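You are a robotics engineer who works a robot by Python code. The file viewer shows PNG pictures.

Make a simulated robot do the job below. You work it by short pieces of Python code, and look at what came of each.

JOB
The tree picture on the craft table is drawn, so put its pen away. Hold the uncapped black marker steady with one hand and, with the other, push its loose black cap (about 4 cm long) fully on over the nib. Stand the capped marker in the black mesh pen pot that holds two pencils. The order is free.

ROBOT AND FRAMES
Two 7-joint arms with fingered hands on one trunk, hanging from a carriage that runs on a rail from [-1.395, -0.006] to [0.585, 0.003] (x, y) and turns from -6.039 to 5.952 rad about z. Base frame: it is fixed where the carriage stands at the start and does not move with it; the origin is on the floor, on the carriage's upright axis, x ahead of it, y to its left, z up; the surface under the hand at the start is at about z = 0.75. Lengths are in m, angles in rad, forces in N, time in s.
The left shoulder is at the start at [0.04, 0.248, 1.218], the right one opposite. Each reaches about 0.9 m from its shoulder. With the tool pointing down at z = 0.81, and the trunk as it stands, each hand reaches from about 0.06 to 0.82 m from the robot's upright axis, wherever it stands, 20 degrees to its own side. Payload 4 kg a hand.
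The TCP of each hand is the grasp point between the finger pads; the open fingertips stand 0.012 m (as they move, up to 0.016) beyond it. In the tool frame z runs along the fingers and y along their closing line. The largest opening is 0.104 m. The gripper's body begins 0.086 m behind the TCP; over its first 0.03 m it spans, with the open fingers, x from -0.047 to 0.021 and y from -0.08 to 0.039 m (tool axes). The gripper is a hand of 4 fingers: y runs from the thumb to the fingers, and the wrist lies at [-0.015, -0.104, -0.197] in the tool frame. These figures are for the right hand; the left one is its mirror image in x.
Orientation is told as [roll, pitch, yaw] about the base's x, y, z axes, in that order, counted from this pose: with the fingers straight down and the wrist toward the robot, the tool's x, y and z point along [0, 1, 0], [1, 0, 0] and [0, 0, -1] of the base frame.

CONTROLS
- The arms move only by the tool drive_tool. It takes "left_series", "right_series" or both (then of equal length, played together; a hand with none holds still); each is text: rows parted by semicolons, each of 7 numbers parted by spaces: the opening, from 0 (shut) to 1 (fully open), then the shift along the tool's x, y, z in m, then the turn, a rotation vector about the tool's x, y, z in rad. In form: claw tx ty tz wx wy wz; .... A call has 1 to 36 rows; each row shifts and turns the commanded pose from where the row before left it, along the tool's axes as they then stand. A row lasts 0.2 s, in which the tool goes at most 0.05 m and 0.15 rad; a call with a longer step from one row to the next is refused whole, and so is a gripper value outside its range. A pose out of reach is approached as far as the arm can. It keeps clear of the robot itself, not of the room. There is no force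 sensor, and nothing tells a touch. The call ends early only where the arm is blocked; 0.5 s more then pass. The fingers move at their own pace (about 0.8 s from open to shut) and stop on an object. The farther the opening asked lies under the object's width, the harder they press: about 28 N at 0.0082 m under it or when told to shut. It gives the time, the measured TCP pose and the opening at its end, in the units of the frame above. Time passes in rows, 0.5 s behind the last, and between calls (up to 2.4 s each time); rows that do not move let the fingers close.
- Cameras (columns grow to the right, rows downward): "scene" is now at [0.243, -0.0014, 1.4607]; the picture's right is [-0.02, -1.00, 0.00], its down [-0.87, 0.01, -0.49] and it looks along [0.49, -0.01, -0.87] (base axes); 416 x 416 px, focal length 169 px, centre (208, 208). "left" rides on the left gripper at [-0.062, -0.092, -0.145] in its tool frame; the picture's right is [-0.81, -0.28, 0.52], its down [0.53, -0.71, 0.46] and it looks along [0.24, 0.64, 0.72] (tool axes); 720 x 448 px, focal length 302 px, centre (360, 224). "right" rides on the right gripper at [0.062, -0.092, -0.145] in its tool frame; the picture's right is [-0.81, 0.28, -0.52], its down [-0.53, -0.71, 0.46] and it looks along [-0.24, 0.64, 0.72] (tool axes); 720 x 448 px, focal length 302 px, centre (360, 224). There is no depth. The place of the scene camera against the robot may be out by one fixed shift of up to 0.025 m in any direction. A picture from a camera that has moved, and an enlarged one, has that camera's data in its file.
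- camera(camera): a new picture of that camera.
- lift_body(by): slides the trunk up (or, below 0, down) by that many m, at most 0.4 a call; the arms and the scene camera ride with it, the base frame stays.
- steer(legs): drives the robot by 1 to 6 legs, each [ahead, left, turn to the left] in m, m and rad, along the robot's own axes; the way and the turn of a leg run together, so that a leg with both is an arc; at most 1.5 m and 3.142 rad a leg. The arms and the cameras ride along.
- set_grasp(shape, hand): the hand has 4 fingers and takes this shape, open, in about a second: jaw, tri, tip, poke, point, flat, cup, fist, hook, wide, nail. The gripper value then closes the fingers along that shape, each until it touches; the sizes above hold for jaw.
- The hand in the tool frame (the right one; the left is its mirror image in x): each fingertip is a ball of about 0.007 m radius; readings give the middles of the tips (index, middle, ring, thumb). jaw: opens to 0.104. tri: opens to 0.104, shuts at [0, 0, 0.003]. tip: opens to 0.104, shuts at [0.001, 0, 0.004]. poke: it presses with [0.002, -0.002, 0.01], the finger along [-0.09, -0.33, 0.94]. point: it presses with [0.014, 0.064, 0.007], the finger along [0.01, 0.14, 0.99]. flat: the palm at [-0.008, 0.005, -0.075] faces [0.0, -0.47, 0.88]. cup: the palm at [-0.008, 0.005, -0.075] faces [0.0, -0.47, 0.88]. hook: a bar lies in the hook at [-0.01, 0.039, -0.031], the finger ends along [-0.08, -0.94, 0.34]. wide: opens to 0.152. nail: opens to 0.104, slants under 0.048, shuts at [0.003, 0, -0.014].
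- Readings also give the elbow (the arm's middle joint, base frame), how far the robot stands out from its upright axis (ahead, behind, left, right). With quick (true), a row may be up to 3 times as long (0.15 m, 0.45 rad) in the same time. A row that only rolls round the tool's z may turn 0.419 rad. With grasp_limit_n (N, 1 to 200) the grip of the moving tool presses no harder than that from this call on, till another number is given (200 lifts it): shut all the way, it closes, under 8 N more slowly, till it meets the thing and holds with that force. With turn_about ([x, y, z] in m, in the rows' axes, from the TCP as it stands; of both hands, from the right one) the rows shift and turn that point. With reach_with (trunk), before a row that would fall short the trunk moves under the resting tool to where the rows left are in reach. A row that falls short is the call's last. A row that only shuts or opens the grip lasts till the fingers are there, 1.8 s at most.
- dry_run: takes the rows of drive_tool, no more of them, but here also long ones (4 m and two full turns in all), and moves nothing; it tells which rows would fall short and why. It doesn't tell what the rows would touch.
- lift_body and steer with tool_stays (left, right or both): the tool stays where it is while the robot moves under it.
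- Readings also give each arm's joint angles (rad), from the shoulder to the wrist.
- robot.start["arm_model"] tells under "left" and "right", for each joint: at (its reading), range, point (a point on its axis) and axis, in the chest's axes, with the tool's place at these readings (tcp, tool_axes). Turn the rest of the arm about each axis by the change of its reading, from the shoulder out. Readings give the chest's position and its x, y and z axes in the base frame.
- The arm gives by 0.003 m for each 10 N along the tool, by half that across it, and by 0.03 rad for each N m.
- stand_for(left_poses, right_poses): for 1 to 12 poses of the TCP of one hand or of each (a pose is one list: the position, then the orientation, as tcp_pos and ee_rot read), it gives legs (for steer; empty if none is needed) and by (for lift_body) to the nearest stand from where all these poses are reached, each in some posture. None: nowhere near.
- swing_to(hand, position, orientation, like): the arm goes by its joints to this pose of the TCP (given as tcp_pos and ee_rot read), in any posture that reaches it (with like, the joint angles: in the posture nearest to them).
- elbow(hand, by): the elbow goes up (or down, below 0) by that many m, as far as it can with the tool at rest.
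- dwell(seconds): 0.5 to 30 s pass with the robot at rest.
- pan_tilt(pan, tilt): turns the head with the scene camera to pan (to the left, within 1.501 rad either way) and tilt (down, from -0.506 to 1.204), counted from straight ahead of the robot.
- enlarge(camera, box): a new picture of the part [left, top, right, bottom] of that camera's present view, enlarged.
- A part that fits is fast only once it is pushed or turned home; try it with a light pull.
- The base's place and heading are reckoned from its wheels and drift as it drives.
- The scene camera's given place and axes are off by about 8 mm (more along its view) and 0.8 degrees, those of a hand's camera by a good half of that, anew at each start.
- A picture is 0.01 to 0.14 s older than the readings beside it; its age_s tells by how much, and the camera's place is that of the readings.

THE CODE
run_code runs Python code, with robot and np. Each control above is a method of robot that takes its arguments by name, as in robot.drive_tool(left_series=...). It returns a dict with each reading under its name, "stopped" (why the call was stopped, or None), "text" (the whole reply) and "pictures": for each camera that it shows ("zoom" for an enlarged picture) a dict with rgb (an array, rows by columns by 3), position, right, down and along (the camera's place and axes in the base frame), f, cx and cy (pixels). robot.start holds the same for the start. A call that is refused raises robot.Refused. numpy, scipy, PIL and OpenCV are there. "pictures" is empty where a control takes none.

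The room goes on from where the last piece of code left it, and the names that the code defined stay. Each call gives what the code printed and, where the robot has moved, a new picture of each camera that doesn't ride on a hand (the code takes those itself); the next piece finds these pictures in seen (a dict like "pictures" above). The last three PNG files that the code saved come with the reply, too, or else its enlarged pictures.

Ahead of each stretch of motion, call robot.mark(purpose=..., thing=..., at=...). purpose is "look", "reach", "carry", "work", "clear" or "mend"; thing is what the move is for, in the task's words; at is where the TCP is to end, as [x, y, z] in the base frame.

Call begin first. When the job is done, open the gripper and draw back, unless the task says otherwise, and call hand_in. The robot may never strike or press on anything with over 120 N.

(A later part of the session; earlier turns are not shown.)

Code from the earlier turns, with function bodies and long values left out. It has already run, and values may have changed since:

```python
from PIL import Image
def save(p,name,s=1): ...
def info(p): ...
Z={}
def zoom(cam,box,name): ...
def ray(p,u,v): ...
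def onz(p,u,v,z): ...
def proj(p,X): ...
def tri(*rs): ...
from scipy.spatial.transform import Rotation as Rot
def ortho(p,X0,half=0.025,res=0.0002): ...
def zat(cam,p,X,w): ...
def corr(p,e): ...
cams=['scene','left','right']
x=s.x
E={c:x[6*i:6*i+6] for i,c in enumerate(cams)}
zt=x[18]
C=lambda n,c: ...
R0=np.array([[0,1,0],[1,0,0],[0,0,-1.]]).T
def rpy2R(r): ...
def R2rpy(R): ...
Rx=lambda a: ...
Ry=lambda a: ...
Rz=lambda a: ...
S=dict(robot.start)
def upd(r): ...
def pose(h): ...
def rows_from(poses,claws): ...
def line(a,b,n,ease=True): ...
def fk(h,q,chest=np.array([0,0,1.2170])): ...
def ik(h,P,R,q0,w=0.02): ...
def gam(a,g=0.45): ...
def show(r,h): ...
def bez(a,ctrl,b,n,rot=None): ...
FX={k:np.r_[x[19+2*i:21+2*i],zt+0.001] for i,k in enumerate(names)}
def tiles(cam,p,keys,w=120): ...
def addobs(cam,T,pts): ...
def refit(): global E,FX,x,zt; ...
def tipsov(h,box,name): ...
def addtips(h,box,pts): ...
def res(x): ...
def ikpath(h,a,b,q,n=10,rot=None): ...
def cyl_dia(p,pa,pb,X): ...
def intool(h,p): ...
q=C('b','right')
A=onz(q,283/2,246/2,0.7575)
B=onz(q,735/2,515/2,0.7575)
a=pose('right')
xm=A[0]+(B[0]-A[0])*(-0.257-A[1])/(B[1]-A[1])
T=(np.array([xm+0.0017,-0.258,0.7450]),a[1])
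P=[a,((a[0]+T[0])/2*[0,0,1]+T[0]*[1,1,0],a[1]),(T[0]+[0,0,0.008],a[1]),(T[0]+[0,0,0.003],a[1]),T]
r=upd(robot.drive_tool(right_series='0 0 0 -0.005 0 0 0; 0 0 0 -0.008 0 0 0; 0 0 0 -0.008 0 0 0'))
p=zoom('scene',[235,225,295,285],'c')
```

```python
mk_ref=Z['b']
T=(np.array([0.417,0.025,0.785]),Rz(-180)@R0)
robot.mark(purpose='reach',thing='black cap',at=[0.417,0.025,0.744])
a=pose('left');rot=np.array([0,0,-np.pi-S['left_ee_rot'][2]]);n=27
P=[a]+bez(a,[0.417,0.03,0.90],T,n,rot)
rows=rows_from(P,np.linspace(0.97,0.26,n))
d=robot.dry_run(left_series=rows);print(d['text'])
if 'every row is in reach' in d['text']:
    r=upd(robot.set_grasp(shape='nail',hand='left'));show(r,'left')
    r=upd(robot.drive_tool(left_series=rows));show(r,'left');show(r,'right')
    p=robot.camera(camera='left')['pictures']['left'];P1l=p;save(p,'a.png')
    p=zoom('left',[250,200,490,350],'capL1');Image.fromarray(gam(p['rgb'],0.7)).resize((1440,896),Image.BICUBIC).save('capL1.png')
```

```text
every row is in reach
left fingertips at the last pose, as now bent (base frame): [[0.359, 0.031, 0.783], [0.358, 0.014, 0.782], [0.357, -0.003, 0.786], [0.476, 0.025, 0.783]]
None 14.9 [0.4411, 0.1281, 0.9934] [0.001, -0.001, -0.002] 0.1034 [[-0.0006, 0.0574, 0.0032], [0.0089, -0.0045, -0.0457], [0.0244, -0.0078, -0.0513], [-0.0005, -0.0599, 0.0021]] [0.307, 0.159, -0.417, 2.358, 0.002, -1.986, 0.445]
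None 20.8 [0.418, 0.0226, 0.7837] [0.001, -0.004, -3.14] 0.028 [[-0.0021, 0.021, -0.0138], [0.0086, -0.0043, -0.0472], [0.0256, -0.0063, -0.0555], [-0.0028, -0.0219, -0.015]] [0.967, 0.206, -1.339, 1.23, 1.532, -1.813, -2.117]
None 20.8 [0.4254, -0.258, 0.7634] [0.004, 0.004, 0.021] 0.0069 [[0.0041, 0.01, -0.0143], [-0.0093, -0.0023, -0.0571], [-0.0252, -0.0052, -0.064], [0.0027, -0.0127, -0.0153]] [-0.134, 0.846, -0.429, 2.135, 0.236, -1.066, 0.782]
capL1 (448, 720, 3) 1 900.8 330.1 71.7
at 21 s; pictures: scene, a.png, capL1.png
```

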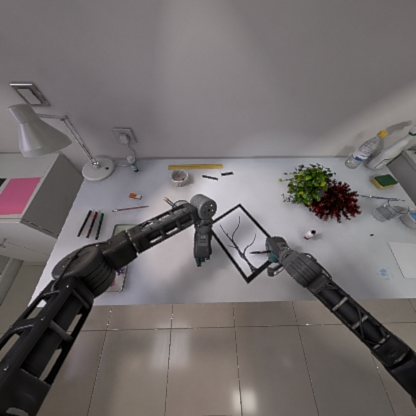

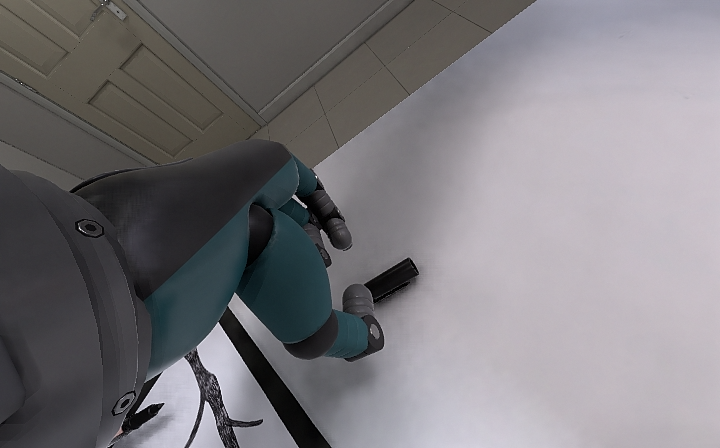

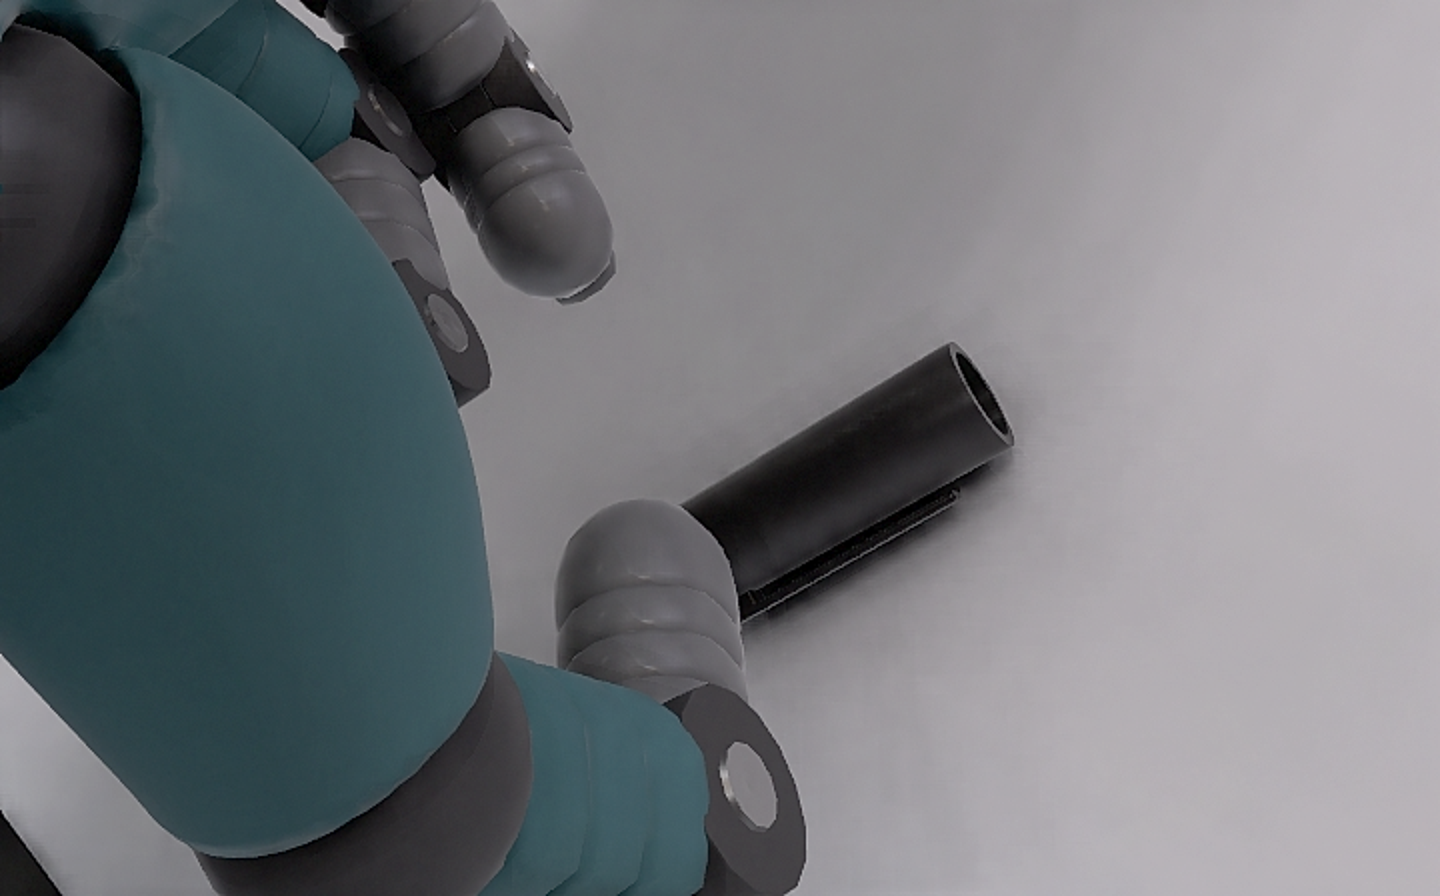

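```python
addtips('left',[250,200,490,350],{0:(545,232,4),3:(643,585,8)})
pobs=[('left',Z['capL'],(226,290)),('scene',Z['capS'],(319/2,427/2)),('left',Z['capL1'],(983/2,393/2))]
res1=res
def res(x):
    r=list(res1(x));rs=[ray(corr(p,x[6*cams.index(c):6*cams.index(c)+6]),*uv) for c,p,uv in pobs]
    X,_=tri(*rs)
    for o,d in rs: r+=list(np.cross(X-o,d)/0.0006)
    r.append((X[2]-x[18]-0.0068)/0.001)
    return np.array(r)
refit();print(res(x)[-22:])
print(tri(*[ray(corr(p,E[c]),*uv) for c,p,uv in pobs]))
q=C('capL1','left');zc=zt+0.0068
A=onz(q,983/2,393/2,zc);B=onz(q,715/2,545/2,zc);print(A,B,'dia',cyl_dia(q,(951/2,342/2),(1014/2,444/2),A),cyl_dia(q,(956/2,351/2),(1008/2,434/2),A))
print(onz(C('capL','left'),497,165,zc),onz(C('capS','scene'),547/2,423/2,zc))
tipsov('left',[250,200,490,350],'a.png')
p=zoom('right',[230,200,470,350],'b');print(np.abs(p['rgb'].astype(float)-mk_ref['rgb']).mean());Image.fromarray(gam(p['rgb'],0.7)).resize((1440,896),Image.BICUBIC).save('b.png')
```

```text
{'scene': array([ 0.0019, -0.0017, -0.0091,  0.0099,  0.0028,  0.0012]), 'left': array([ 0.001 ,  0.0028, -0.003 , -0.0004, -0.0059, -0.0055]), 'right': array([ 0.0001,  0.0076,  0.0021, -0.004 , -0.0032, -0.0044])} 0.7514553396787321 0.0008738940202792344 2.5380050175843154
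[-0.8896  0.0728  0.2597 -0.6387 -0.0241 -0.129   1.534  -0.6733  0.5383
  1.3437  1.1873  1.1942 -0.7474  0.0591 -0.1388  0.6058 -0.0097  0.1483
  0.1287 -0.0871 -0.0564  0.5503]
(array([0.4149, 0.0508, 0.7588]), [np.float64(0.00045746801978317026), np.float64(0.0003742450879414351), np.float64(9.92010030817556e-05)])
[0.4146 0.0508 0.7583] [0.4143 0.0155 0.7583] dia 0.012701353156144686 0.010378133999274617
[0.4152 0.0103 0.7583] [0.415  0.0101 0.7583]
b (448, 720, 3) 1 900.8 389.9 71.7
14.236873759920634
at 21 s; pictures: a.png, b.png
```

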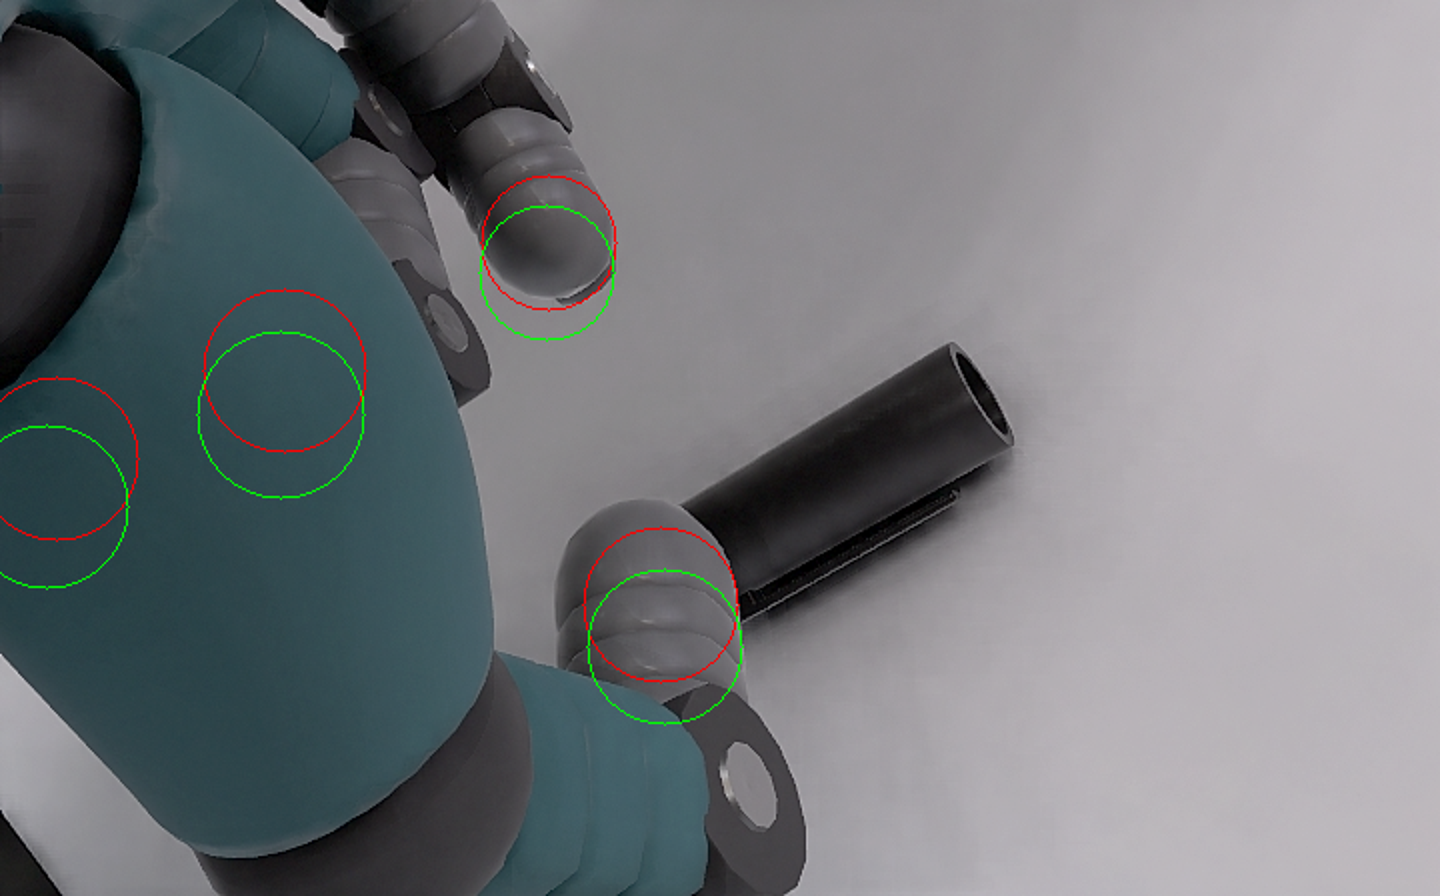

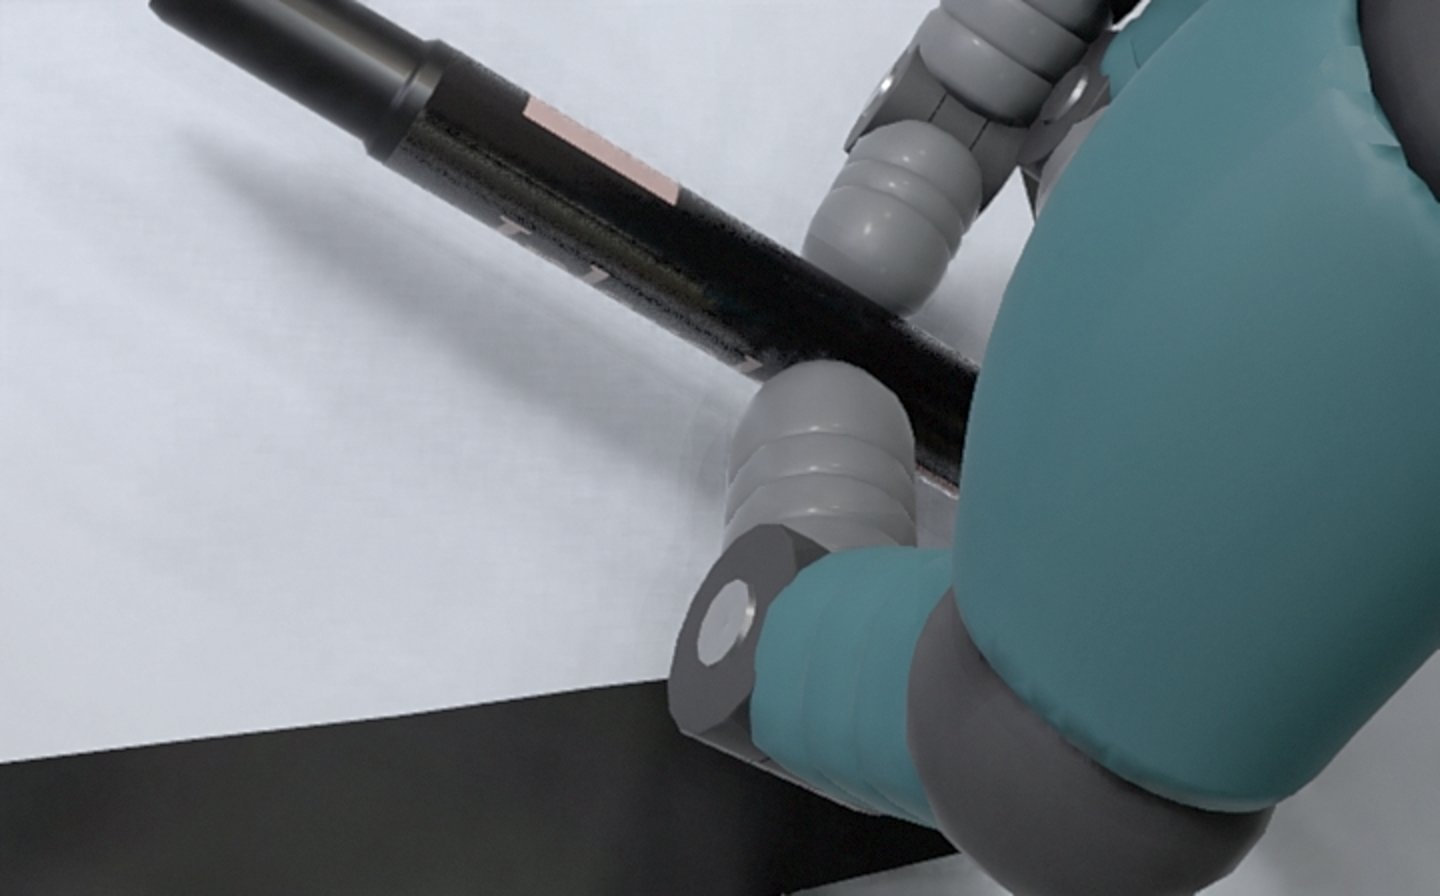

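```python
a=(np.array([0.4173,0.0242,0.7845]),pose('left')[1]);T=(np.array([0.4152,0.0255,0.7435]),a[1])
P=[a,(T[0]+[0,0,0.024],a[1]),(T[0]+[0,0,0.010],a[1]),(T[0]+[0,0,0.003],a[1]),T]
r=upd(robot.drive_tool(left_series=rows_from(P,[0.25]*4)));show(r,'left')
def look(h,name='b',box=None):
    box=box or([230,200,470,350] if h=='right' else [250,200,490,350])
    p=zoom(h,box,name);Image.fromarray(gam(p['rgb'],0.7)).resize((1440,896),Image.BICUBIC).save(name+'.png');return p
p=look('left');q=C('b','left')
```

```text
None 21.9 [0.4156, 0.0251, 0.7437] [0.001, -0.006, -3.138] 0.0264 [[-0.0018, 0.0197, -0.0139], [0.0086, -0.0043, -0.0472], [0.0256, -0.0063, -0.0555], [-0.0018, -0.0216, -0.0152]] [0.956, 0.18, -1.419, 1.134, 1.538, -1.728, -2.185]
b (448, 720, 3) 1 900.8 330.1 71.7
at 22 s; pictures: scene, b.png
```

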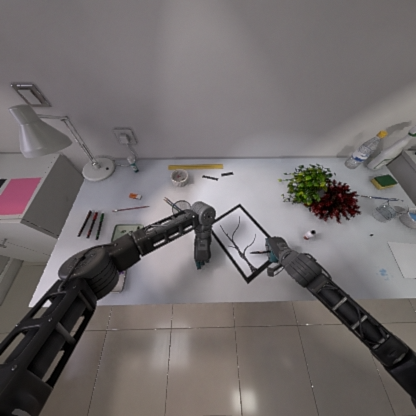

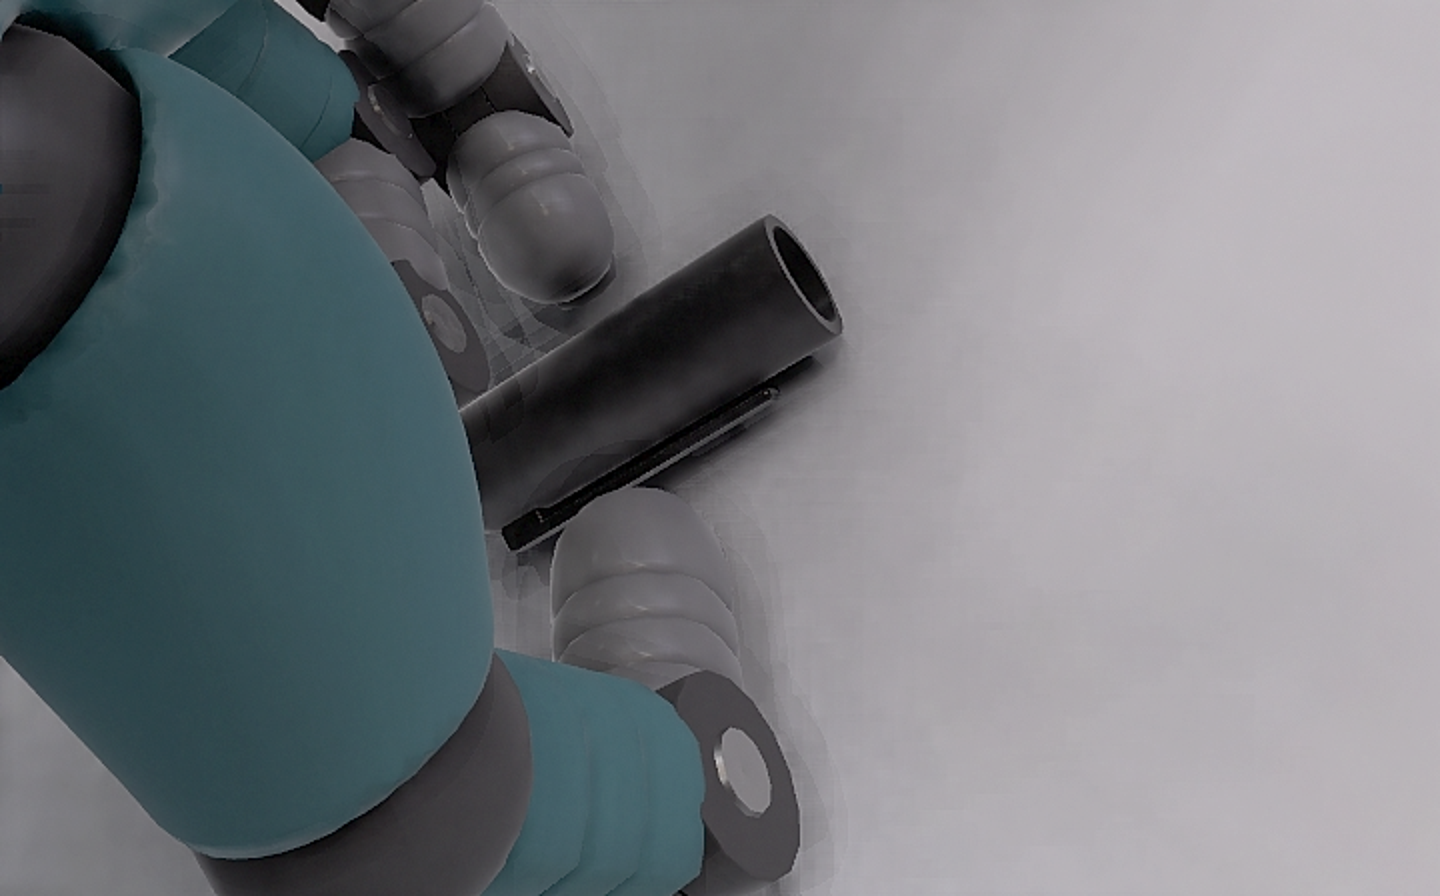

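```python
r=upd(robot.drive_tool(left_series='0.25 0 0 0.0015 0 0 0; 0 0 0 0 0 0 0',grasp_limit_n=5));show(r,'left')
p=look('left')
```

```text
None 23.6 [0.4157, 0.0252, 0.7434] [0.001, -0.006, -3.138] 0.0088 [[-0.0032, 0.0094, -0.0139], [0.0086, -0.0038, -0.0529], [0.0253, -0.0066, -0.0607], [-0.003, -0.0137, -0.0153]] [0.955, 0.18, -1.419, 1.134, 1.536, -1.726, -2.187]
b (448, 720, 3) 1 900.8 330.1 71.7
at 24 s; pictures: scene, b.png
```

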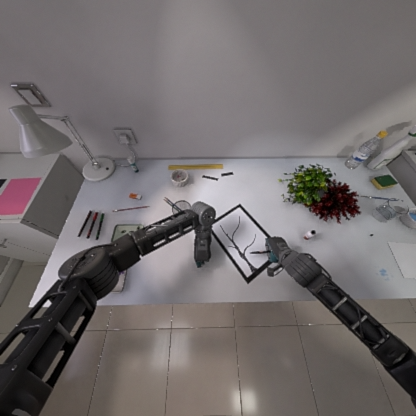

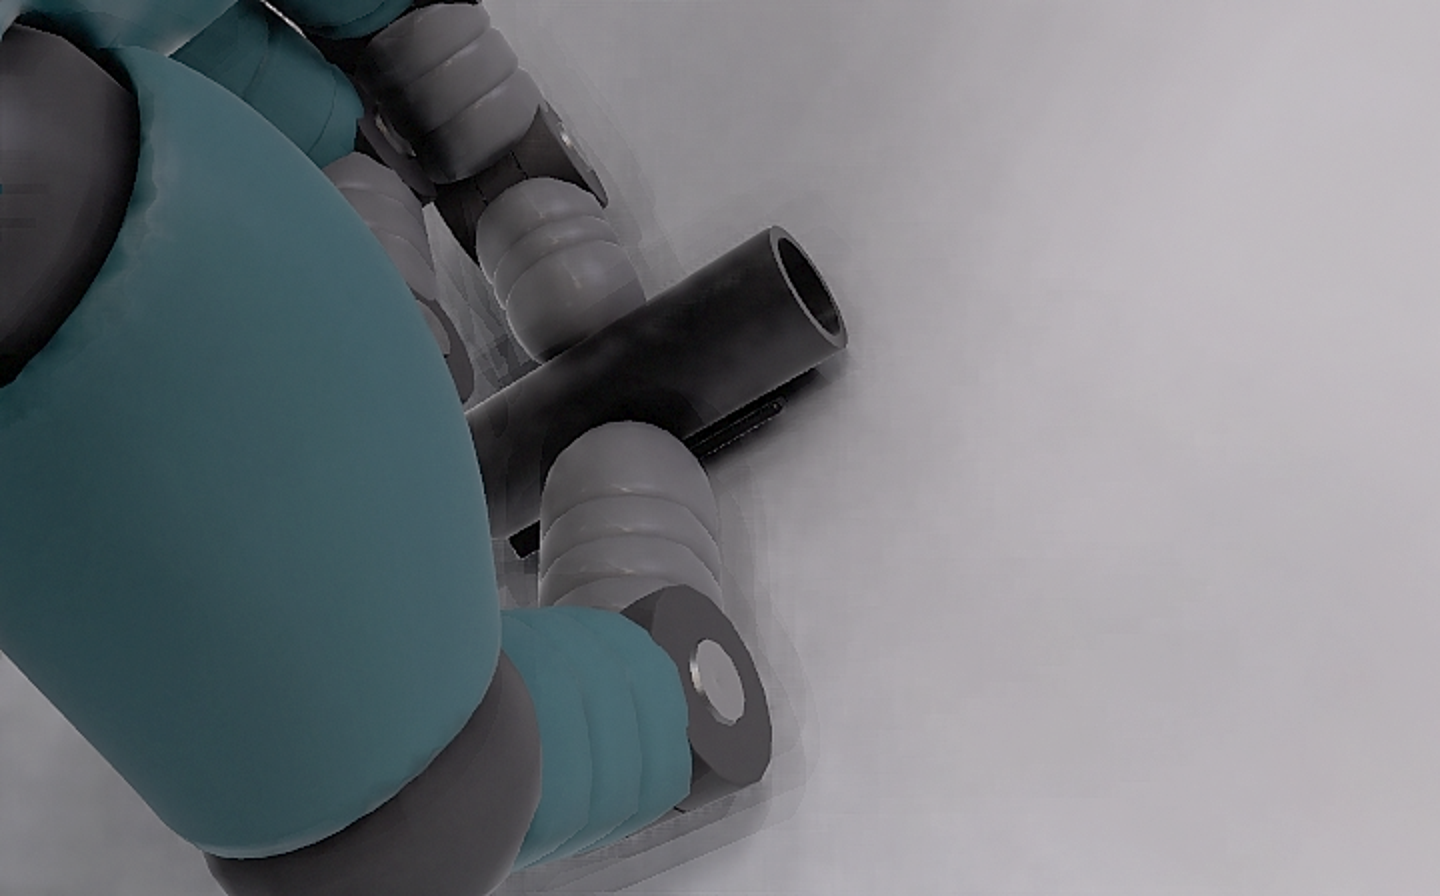

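```python
robot.mark(purpose='carry',thing='black cap',at=[0.4157,0.0252,0.765])
r=upd(robot.drive_tool(left_series='0 0 0 -0.006 0 0 0; 0 0 0 -0.008 0 0 0; 0 0 0 -0.008 0 0 0'));show(r,'left')
p=look('left');cap_ref=p
```

```text
None 24.6 [0.4149, 0.026, 0.7643] [0.001, -0.004, -3.138] 0.0082 [[-0.0048, 0.0102, -0.0143], [0.0091, -0.0035, -0.0577], [0.0248, -0.0049, -0.0645], [-0.003, -0.0137, -0.0153]] [0.972, 0.204, -1.398, 1.199, 1.552, -1.758, -2.145]
b (448, 720, 3) 1 900.8 330.1 71.7
at 25 s; pictures: scene, b.png
```

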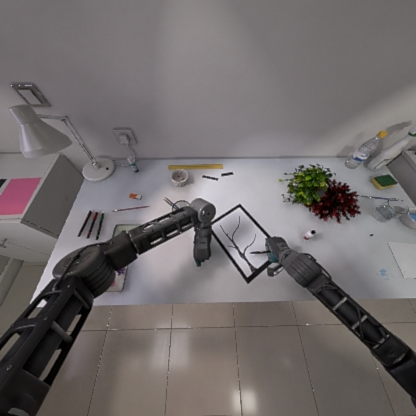

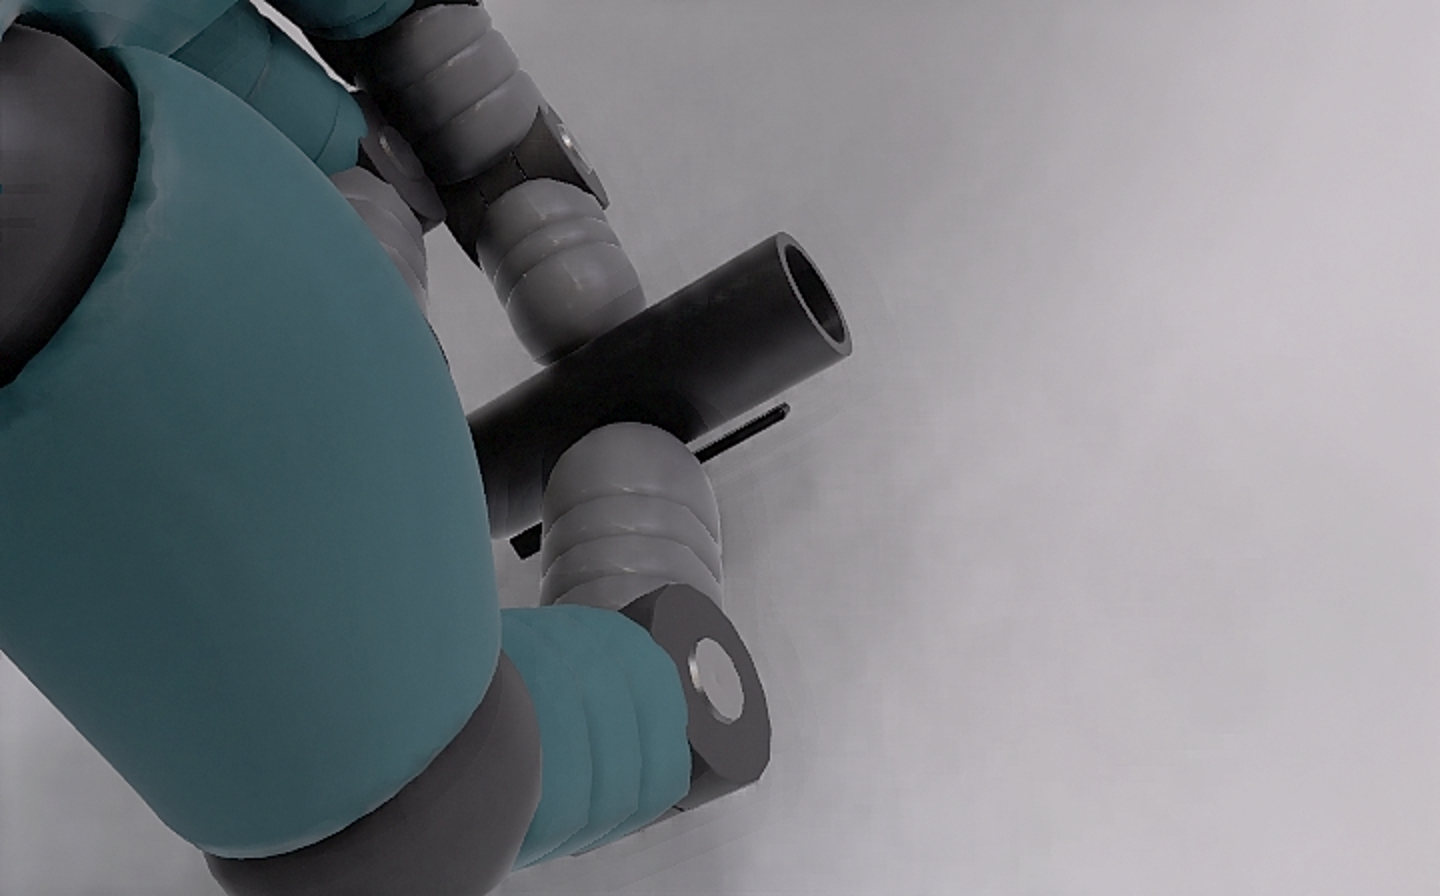

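```python
def hit(p,uv,ax,val):
    o,d=ray(p,*uv);return o+d*(val-o[ax])/d[ax]
cl=intool('left',cap_ref)
for y in(-0.001,-0.002,-0.003):print('cap',hit(cl,(814/2,294/2),1,y),hit(cl,(500/2,468/2),1,y))
for z_ in(-0.014,):print('cap',hit(cl,(814/2,294/2),2,z_),hit(cl,(500/2,468/2),2,z_))
p=look('right','c',[170,150,410,300]);cr=intool('right',p)
```

```text
cap [-0.0239 -0.001  -0.0127] [ 0.0112 -0.001  -0.0152]
cap [-0.0243 -0.002  -0.0141] [ 0.0104 -0.002  -0.0166]
cap [-0.0247 -0.003  -0.0155] [ 0.0096 -0.003  -0.018 ]
cap [-0.0243 -0.0019 -0.014 ] [ 0.0118 -0.0001 -0.014 ]
c (448, 720, 3) 1 900.8 569.1 221.0
at 25 s; pictures: c.png
```

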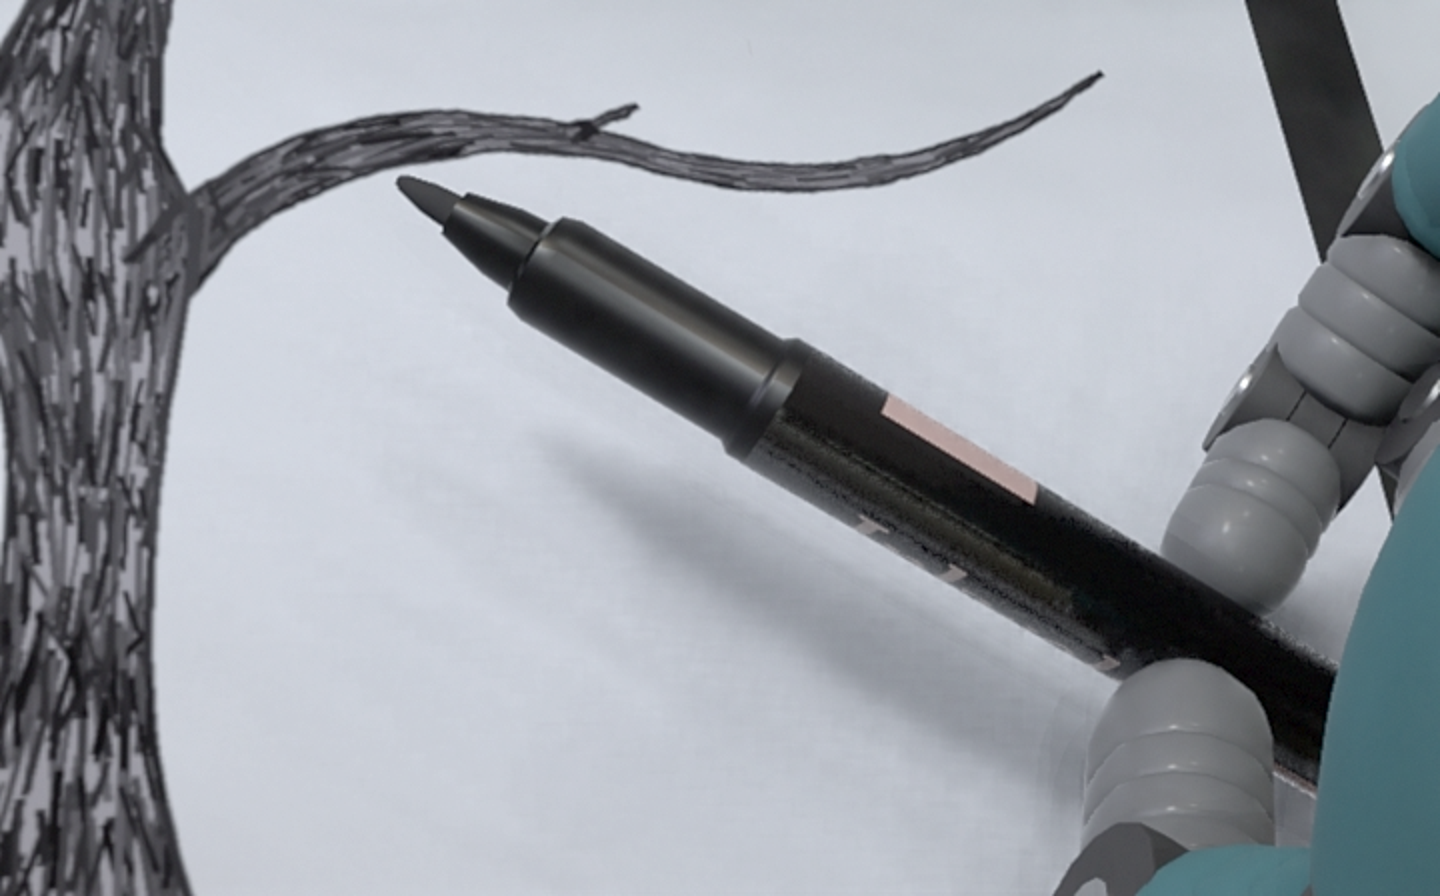

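```python
for uv in((398,179),(543,260),(760,393),(1175,625)):print(hit(cr,(uv[0]/2,uv[1]/2),2,-0.014))
nibR=np.array([0.082,-0.002,-0.014]);mouthL=np.array([-0.0243,-0.0015,-0.014])
B=Rz(-25)@Rx(15);a_=B@np.array([0,1,0.]);RLc=B@Ry(-65)@R0;RRc=B@R0
N=np.array([0.49,-0.025,0.895])
TR=(N-RRc@nibR,RRc);TL=(N+a_*0.015-RLc@mouthL,RLc);print(TR[0],TL[0])
camR=np.array([0.062,-0.092,-0.145]);camL=camR*[-1,1,1]
o=TR[0]+RRc@camR
for s_ in(-0.035,0,0.04):
    d=N+a_*s_-o;print('bg',o+d*(0.751-o[2])/d[2])
print(FX['leftc'],FX['top'])
aL=pose('left');aR=pose('right')
w=Rot.from_matrix(RLc@aL[1].T).as_rotvec();print(w,np.linalg.norm(w))
n=24
PL=[aL]+bez(aL,[0.42,0.04,0.90],TL,n)
PR=[aR]+bez(aR,[0.425,-0.25,0.87],TR,n)
q=np.array(S['left_joint angles'])
for i in range(0,n+1,2):
    p_,R_=PL[i];q,e=ik('left',p_,R_,q);pts=fk('left',q)[2]
    print(i,p_,'cam',p_+R_@camL,'wr',pts[5],'el',pts[3],'gap',round(np.linalg.norm(p_+R_@mouthL-PR[i][0]-PR[i][1]@nibR),3),q.round(2))
ext=[(TL[0]-a_*0.025,RLc),(TL[0]-a_*0.052,RLc)]
print(robot.dry_run(left_series=rows_from(PL+ext,[0]*40),right_series=rows_from(PR+[TR,TR],[0]*40))['text'])
```

```text
[ 0.082  -0.0052 -0.014 ]
[ 0.0693 -0.0043 -0.014 ]
[ 0.0486 -0.0039 -0.014 ]
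[ 0.0054 -0.001  -0.014 ]
[ 0.4599 -0.0943  0.8603] [0.5186 0.0048 0.9008]
bg [ 0.5686 -0.0768  0.751 ]
bg [ 0.6135 -0.0129  0.751 ]
bg [0.6737 0.0729 0.751 ]
[0.5592 0.0009 0.7525] [ 0.6764 -0.1721  0.7525]
[-1.4753  0.0184  2.1817] 2.633795419232025
0 [0.4149 0.026  0.7643] cam [0.5073 0.0885 0.9089] wr [0.5203 0.0116 0.9611] el [0.3104 0.2844 1.0387] gap 0.226 [ 0.97  0.2  -1.4   1.2   1.55 -1.76 -2.14]
2 [0.4157 0.0273 0.7779] cam [0.5    0.1105 0.9169] wr [0.5214 0.0397 0.9747] el [0.3037 0.3107 1.0359] gap 0.228 [ 0.95  0.28 -1.33  1.29  1.59 -1.7  -2.08]
4 [0.4175 0.0287 0.795 ] cam [0.4875 0.1371 0.9241] wr [0.5189 0.0766 0.9886] el [0.2908 0.3424 1.0314] gap 0.227 [ 0.9   0.38 -1.25  1.4   1.65 -1.61 -2.01]
6 [0.4208 0.0297 0.8139] cam [0.4691 0.1638 0.928 ] wr [0.5102 0.118  0.999 ] el [0.2706 0.3758 1.0252] gap 0.223 [ 0.84  0.49 -1.15  1.51  1.7  -1.49 -1.94]
8 [0.4261 0.03   0.8329] cam [0.445  0.1853 0.9269] wr [0.4936 0.1589 1.0028] el [0.2432 0.4071 1.0177] gap 0.215 [ 0.74  0.59 -1.05  1.63  1.76 -1.32 -1.88]
10 [0.4336 0.0294 0.8507] cam [0.4171 0.1972 0.9208] wr [0.4692 0.1932 0.9988] el [0.2105 0.433  1.0095] gap 0.2 [ 0.62  0.68 -0.95  1.73  1.81 -1.12 -1.83]
12 [0.4434 0.0277 0.8663] cam [0.3887 0.1962 0.9105] wr [0.4392 0.2158 0.9873] el [0.1756 0.4501 0.9999] gap 0.18 [ 0.48  0.74 -0.86  1.83  1.85 -0.89 -1.81]
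14 [0.4551 0.025  0.879 ] cam [0.3636 0.1818 0.8984] wr [0.4072 0.2235 0.9703] el [0.1417 0.4554 0.9868] gap 0.154 [ 0.33  0.76 -0.77  1.9   1.88 -0.65 -1.8 ]
16 [0.4684 0.0214 0.8885] cam [0.3449 0.1558 0.8864] wr [0.3774 0.216  0.9507] el [0.1102 0.446  0.9676] gap 0.124 [ 0.18  0.71 -0.7   1.95  1.9  -0.42 -1.82]
18 [0.4824 0.0171 0.8949] cam [0.3344 0.1224 0.8765] wr [0.3533 0.1961 0.9315] el [0.0785 0.4173 0.941 ] gap 0.092 [ 0.05  0.6  -0.62  1.96  1.91 -0.24 -1.89]
20 [0.4962 0.0126 0.8986] cam [0.3319 0.0867 0.8695] wr [0.3368 0.1687 0.915 ] el [0.0416 0.362  0.9116] gap 0.061 [-0.08  0.4  -0.52  1.95  1.92 -0.17 -2.01]
22 [0.5087 0.0083 0.9003] cam [0.3353 0.0537 0.8654] wr [0.3276 0.1397 0.9022] el [0.0065 0.2858 0.895 ] gap 0.034 [-0.19  0.15 -0.4   1.92  1.94 -0.19 -2.19]
24 [0.5186 0.0048 0.9008] cam [0.3414 0.0277 0.8634] wr [0.324  0.1149 0.8937] el [-0.0141  0.216   0.8972] gap 0.015 [-0.26 -0.07 -0.31  1.87  1.98 -0.25 -2.36]
every row is in reach
left fingertips at the last pose, as now bent (base frame): [[0.486, -0.044, 0.902], [0.451, -0.015, 0.911], [0.451, 0.002, 0.916], [0.479, -0.033, 0.881]]
right fingertips at the last pose, as now bent (base frame): [[0.469, -0.098, 0.875], [0.447, -0.114, 0.913], [0.438, -0.128, 0.916], [0.447, -0.089, 0.876]]
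at 25 s; pictures: scene
```

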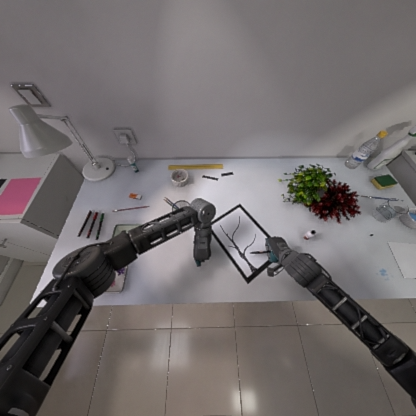

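```python
nibR=np.array([0.082,-0.004,-0.013])
N=np.array([0.497,-0.010,0.897])
TR=(N-RRc@nibR,RRc);TL=(N+a_*0.02-RLc@mouthL,RLc)
PL=[aL]+bez(aL,[0.42,0.05,0.905],TL,n);PR=[aR]+bez(aR,[0.425,-0.25,0.87],TR,n)
rl,rr=rows_from(PL,[0]*40),rows_from(PR,[0]*40)
d=robot.dry_run(left_series=rl,right_series=rr);print(d['text'][:40])
robot.mark(purpose='carry',thing='black cap to the marker nib',at=list(TL[0]))
r=upd(robot.drive_tool(left_series=rl,right_series=rr));show(r,'left');show(r,'right');print(TL[0],R2rpy(TL[1]),TR[0],R2rpy(TR[1]))
pl=look('left','l',[310,150,550,300]);pr=look('right','r',[150,135,390,285])
u=proj(corr(seen['scene'],E['scene']),N);print(u)
ps=zoom('scene',[int(u[0])-35,int(u[1])-35,int(u[0])+35,int(u[1])+35],'s')
```

```text
every row is in reach
left fingertips at
None 29.9 [0.5264, 0.0237, 0.9051] [0.566, -1.071, -0.943] 0.0075 [[-0.0028, 0.0099, -0.0135], [0.0091, -0.0035, -0.0577], [0.0248, -0.0049, -0.0645], [-0.003, -0.0137, -0.0153]] [-0.232, -0.017, -0.298, 1.878, 2.021, -0.237, -2.34]
None 29.9 [0.4688, -0.0798, 0.8642] [0.257, -0.008, -0.434] 0.0069 [[0.0031, 0.0082, -0.0132], [-0.0093, -0.0023, -0.0571], [-0.0252, -0.0052, -0.064], [0.0027, -0.0127, -0.0153]] [0.178, 0.302, -0.667, 2.133, -0.154, -1.597, 1.213]
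[0.5277 0.0242 0.9041] [ 0.5651 -1.0663 -0.943 ] [ 0.4686 -0.0804  0.8632] [ 0.2618  0.     -0.4363]
l (448, 720, 3) 1 900.8 150.9 221.0
r (448, 720, 3) 1 900.8 628.8 265.8
[208.2023 224.5145]
s (416, 416, 3) 2 1002.5 208.0 112.9
at 30 s; pictures: scene, l.png, r.png, s.png
```

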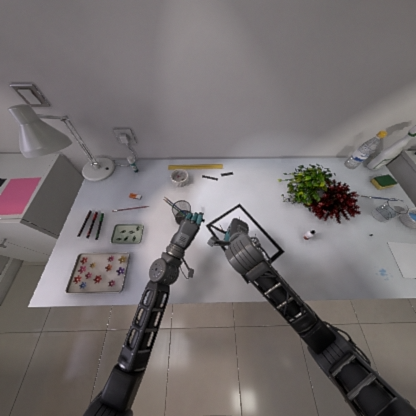

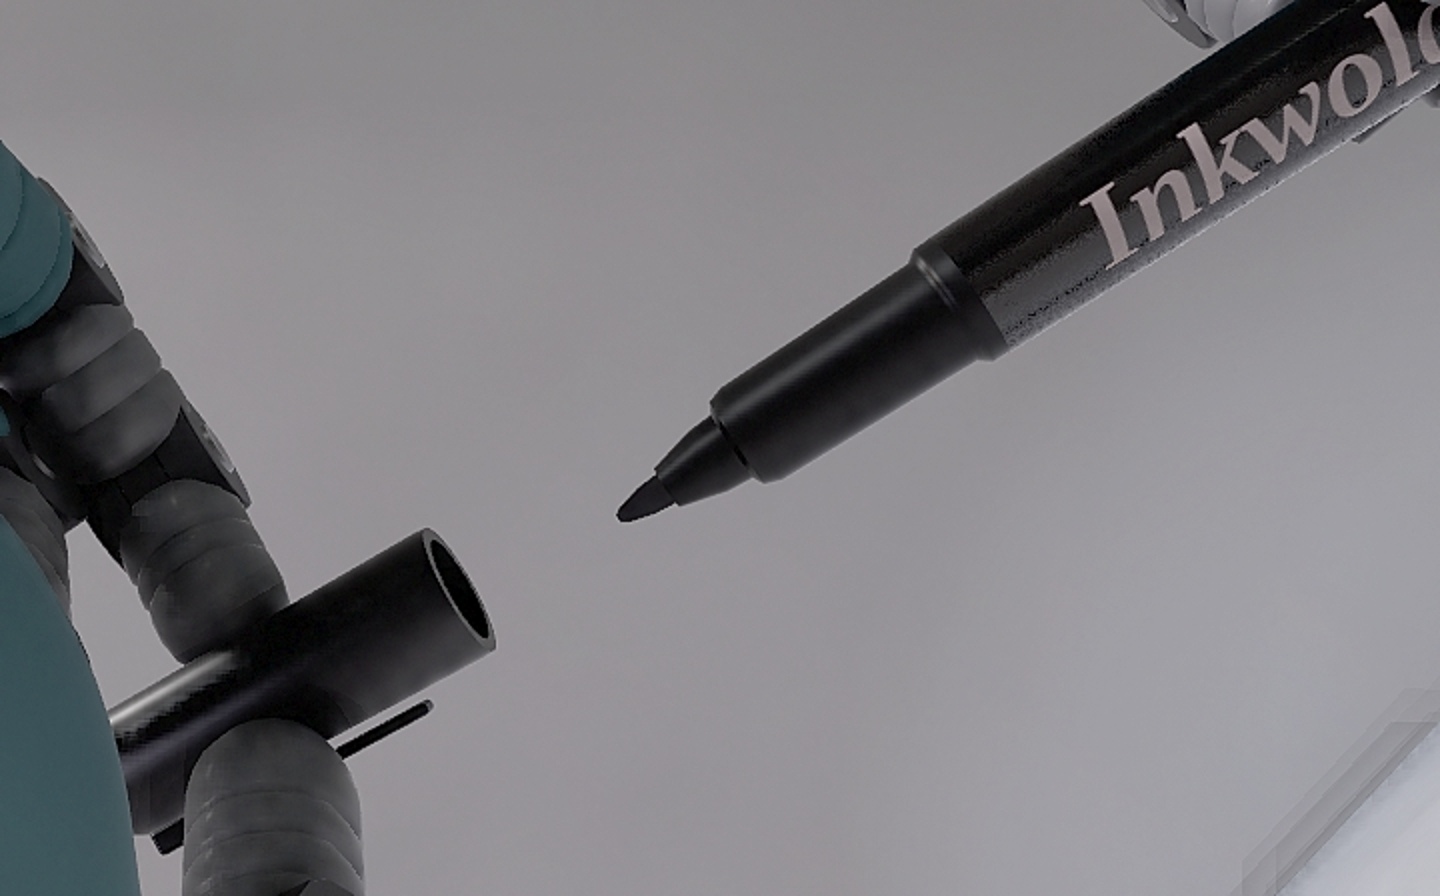

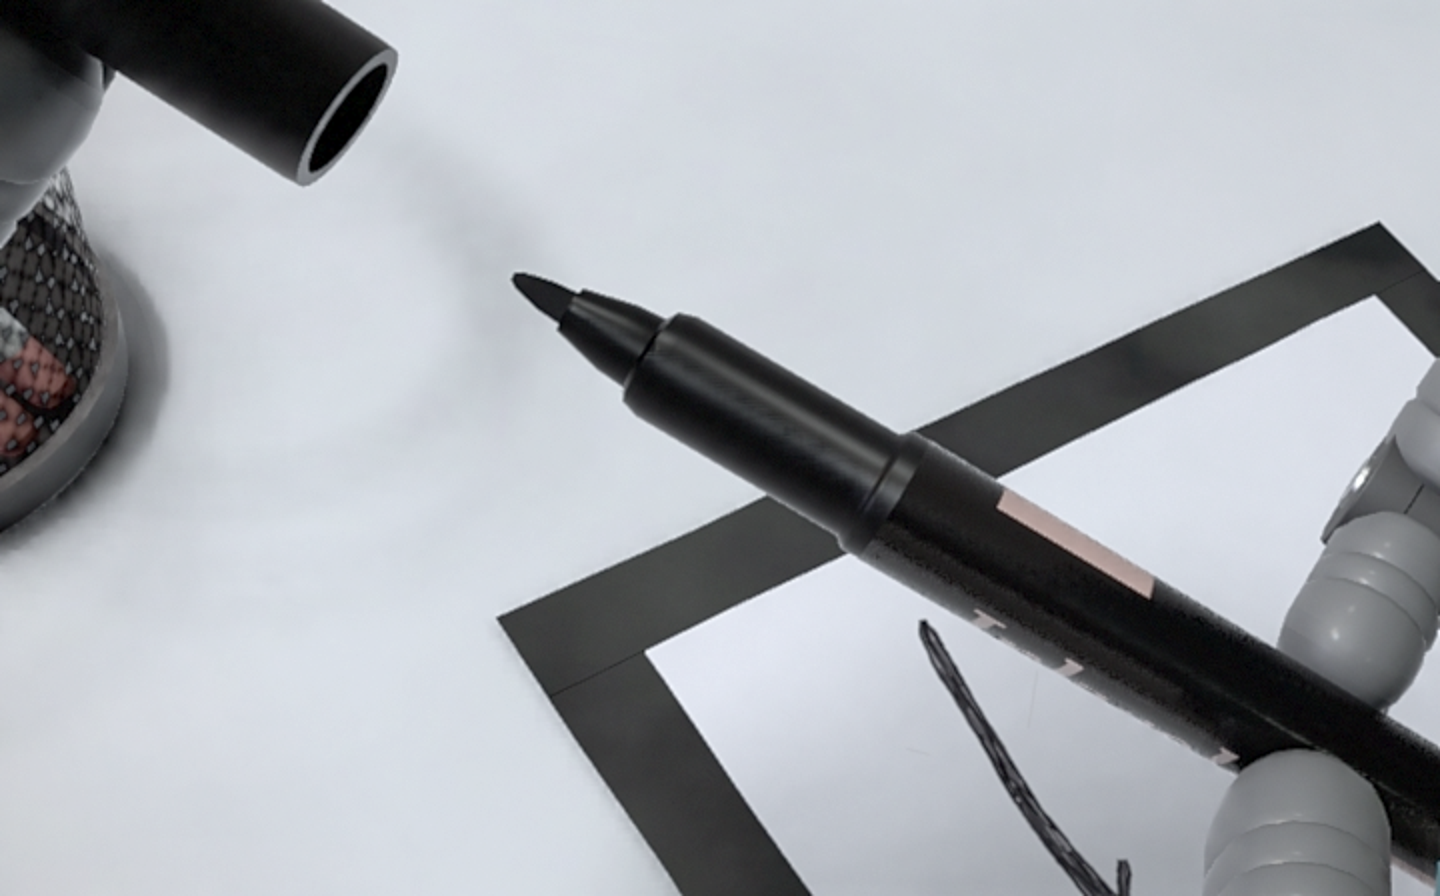

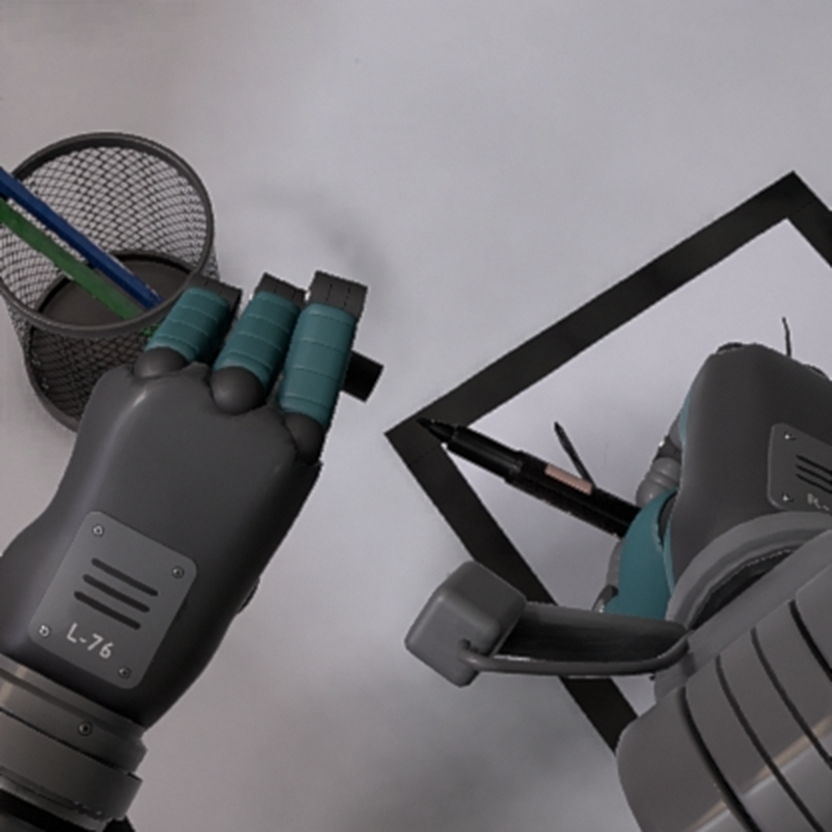

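```python
from scipy.ndimage import map_coordinates,gaussian_filter1d
def edgepts(p,segs,half=4,step=2):
    g=p['rgb'].astype(float).mean(2);out=[]
    for a,b in segs:
        a=np.array(a)/2.;b=np.array(b)/2.;L=np.linalg.norm(b-a);t=(b-a)/L;nn=np.array([-t[1],t[0]]);s=np.arange(-half,half+.01,0.1)
        for l in np.arange(0,L,step):
            pr_=np.mean([map_coordinates(g,((a+t*(l+k))[None]+s[:,None]*nn-0.5).T[::-1],order=3,mode='nearest',prefilter=False) for k in(-1,0,1)],0)
            dg=np.abs(gaussian_filter1d(pr_,4,order=1));i=dg.argmax()
            if 2<i<len(s)-3: out.append(a+t*l+nn*s[i])
    return np.array(out)
def plane(q,pts):
    D=np.array([ray(q,*u)[1] for u in pts]);k=np.ones(len(D),bool)
    for _ in range(4):
        nrm=np.linalg.svd(D[k])[2][-1];e=D@nrm*q['f'];k=np.abs(e)<max(0.3,2.5*np.median(np.abs(e)))
    return nrm,e[k].std(),k.sum()
def axisplane(h,p,s1,s2):
    q=corr(p,E[h]);n1,e1,k1=plane(q,edgepts(p,s1));n2,e2,k2=plane(q,edgepts(p,s2))
    if n1@n2<0:n2=-n2
    nn=n1+n2;print('  fit',round(e1,2),k1,round(e2,2),k2,'half angle',round(np.arccos(n1@n2)/2,4))
    return q['position'],nn/np.linalg.norm(nn),np.arccos(n1@n2)/2
def isect(A,Bp,X0):
    d=np.cross(A[1],Bp[1]);d/=np.linalg.norm(d);d*=np.sign(d@a_)
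    X=np.linalg.solve(np.array([A[1],Bp[1],d]),[A[1]@A[0],Bp[1]@Bp[0],d@X0]);return X,d
pr2=look('right','r2',[110,100,350,250])
mkL=axisplane('left',pl,[((945,228),(1200,62))],[((1030,333),(1340,148))])
nkL=axisplane('left',pl,[((735,377),(900,268))],[((785,476),(965,364))])
cpL=axisplane('left',pl,[((415,534),(297,599))],[((485,655),(345,732))])
mkR=axisplane('right',pr,[((1010,487),(1265,642))],[((880,566),(1220,760))])
nkR=axisplane('right',pr,[((700,321),(890,431))],[((640,413),(755,488))])
```

```text
r2 (448, 720, 3) 1 900.8 748.3 370.3
  fit 0.07 77 0.12 86 half angle 0.0356
  fit 0.06 50 0.04 53 half angle 0.0316
  fit 0.05 34 0.08 40 half angle 0.0406
  fit 0.11 75 0.18 75 half angle 0.0379
  fit 0.04 55 0.04 35 half angle 0.033
at 30 s; pictures: r2.png
```

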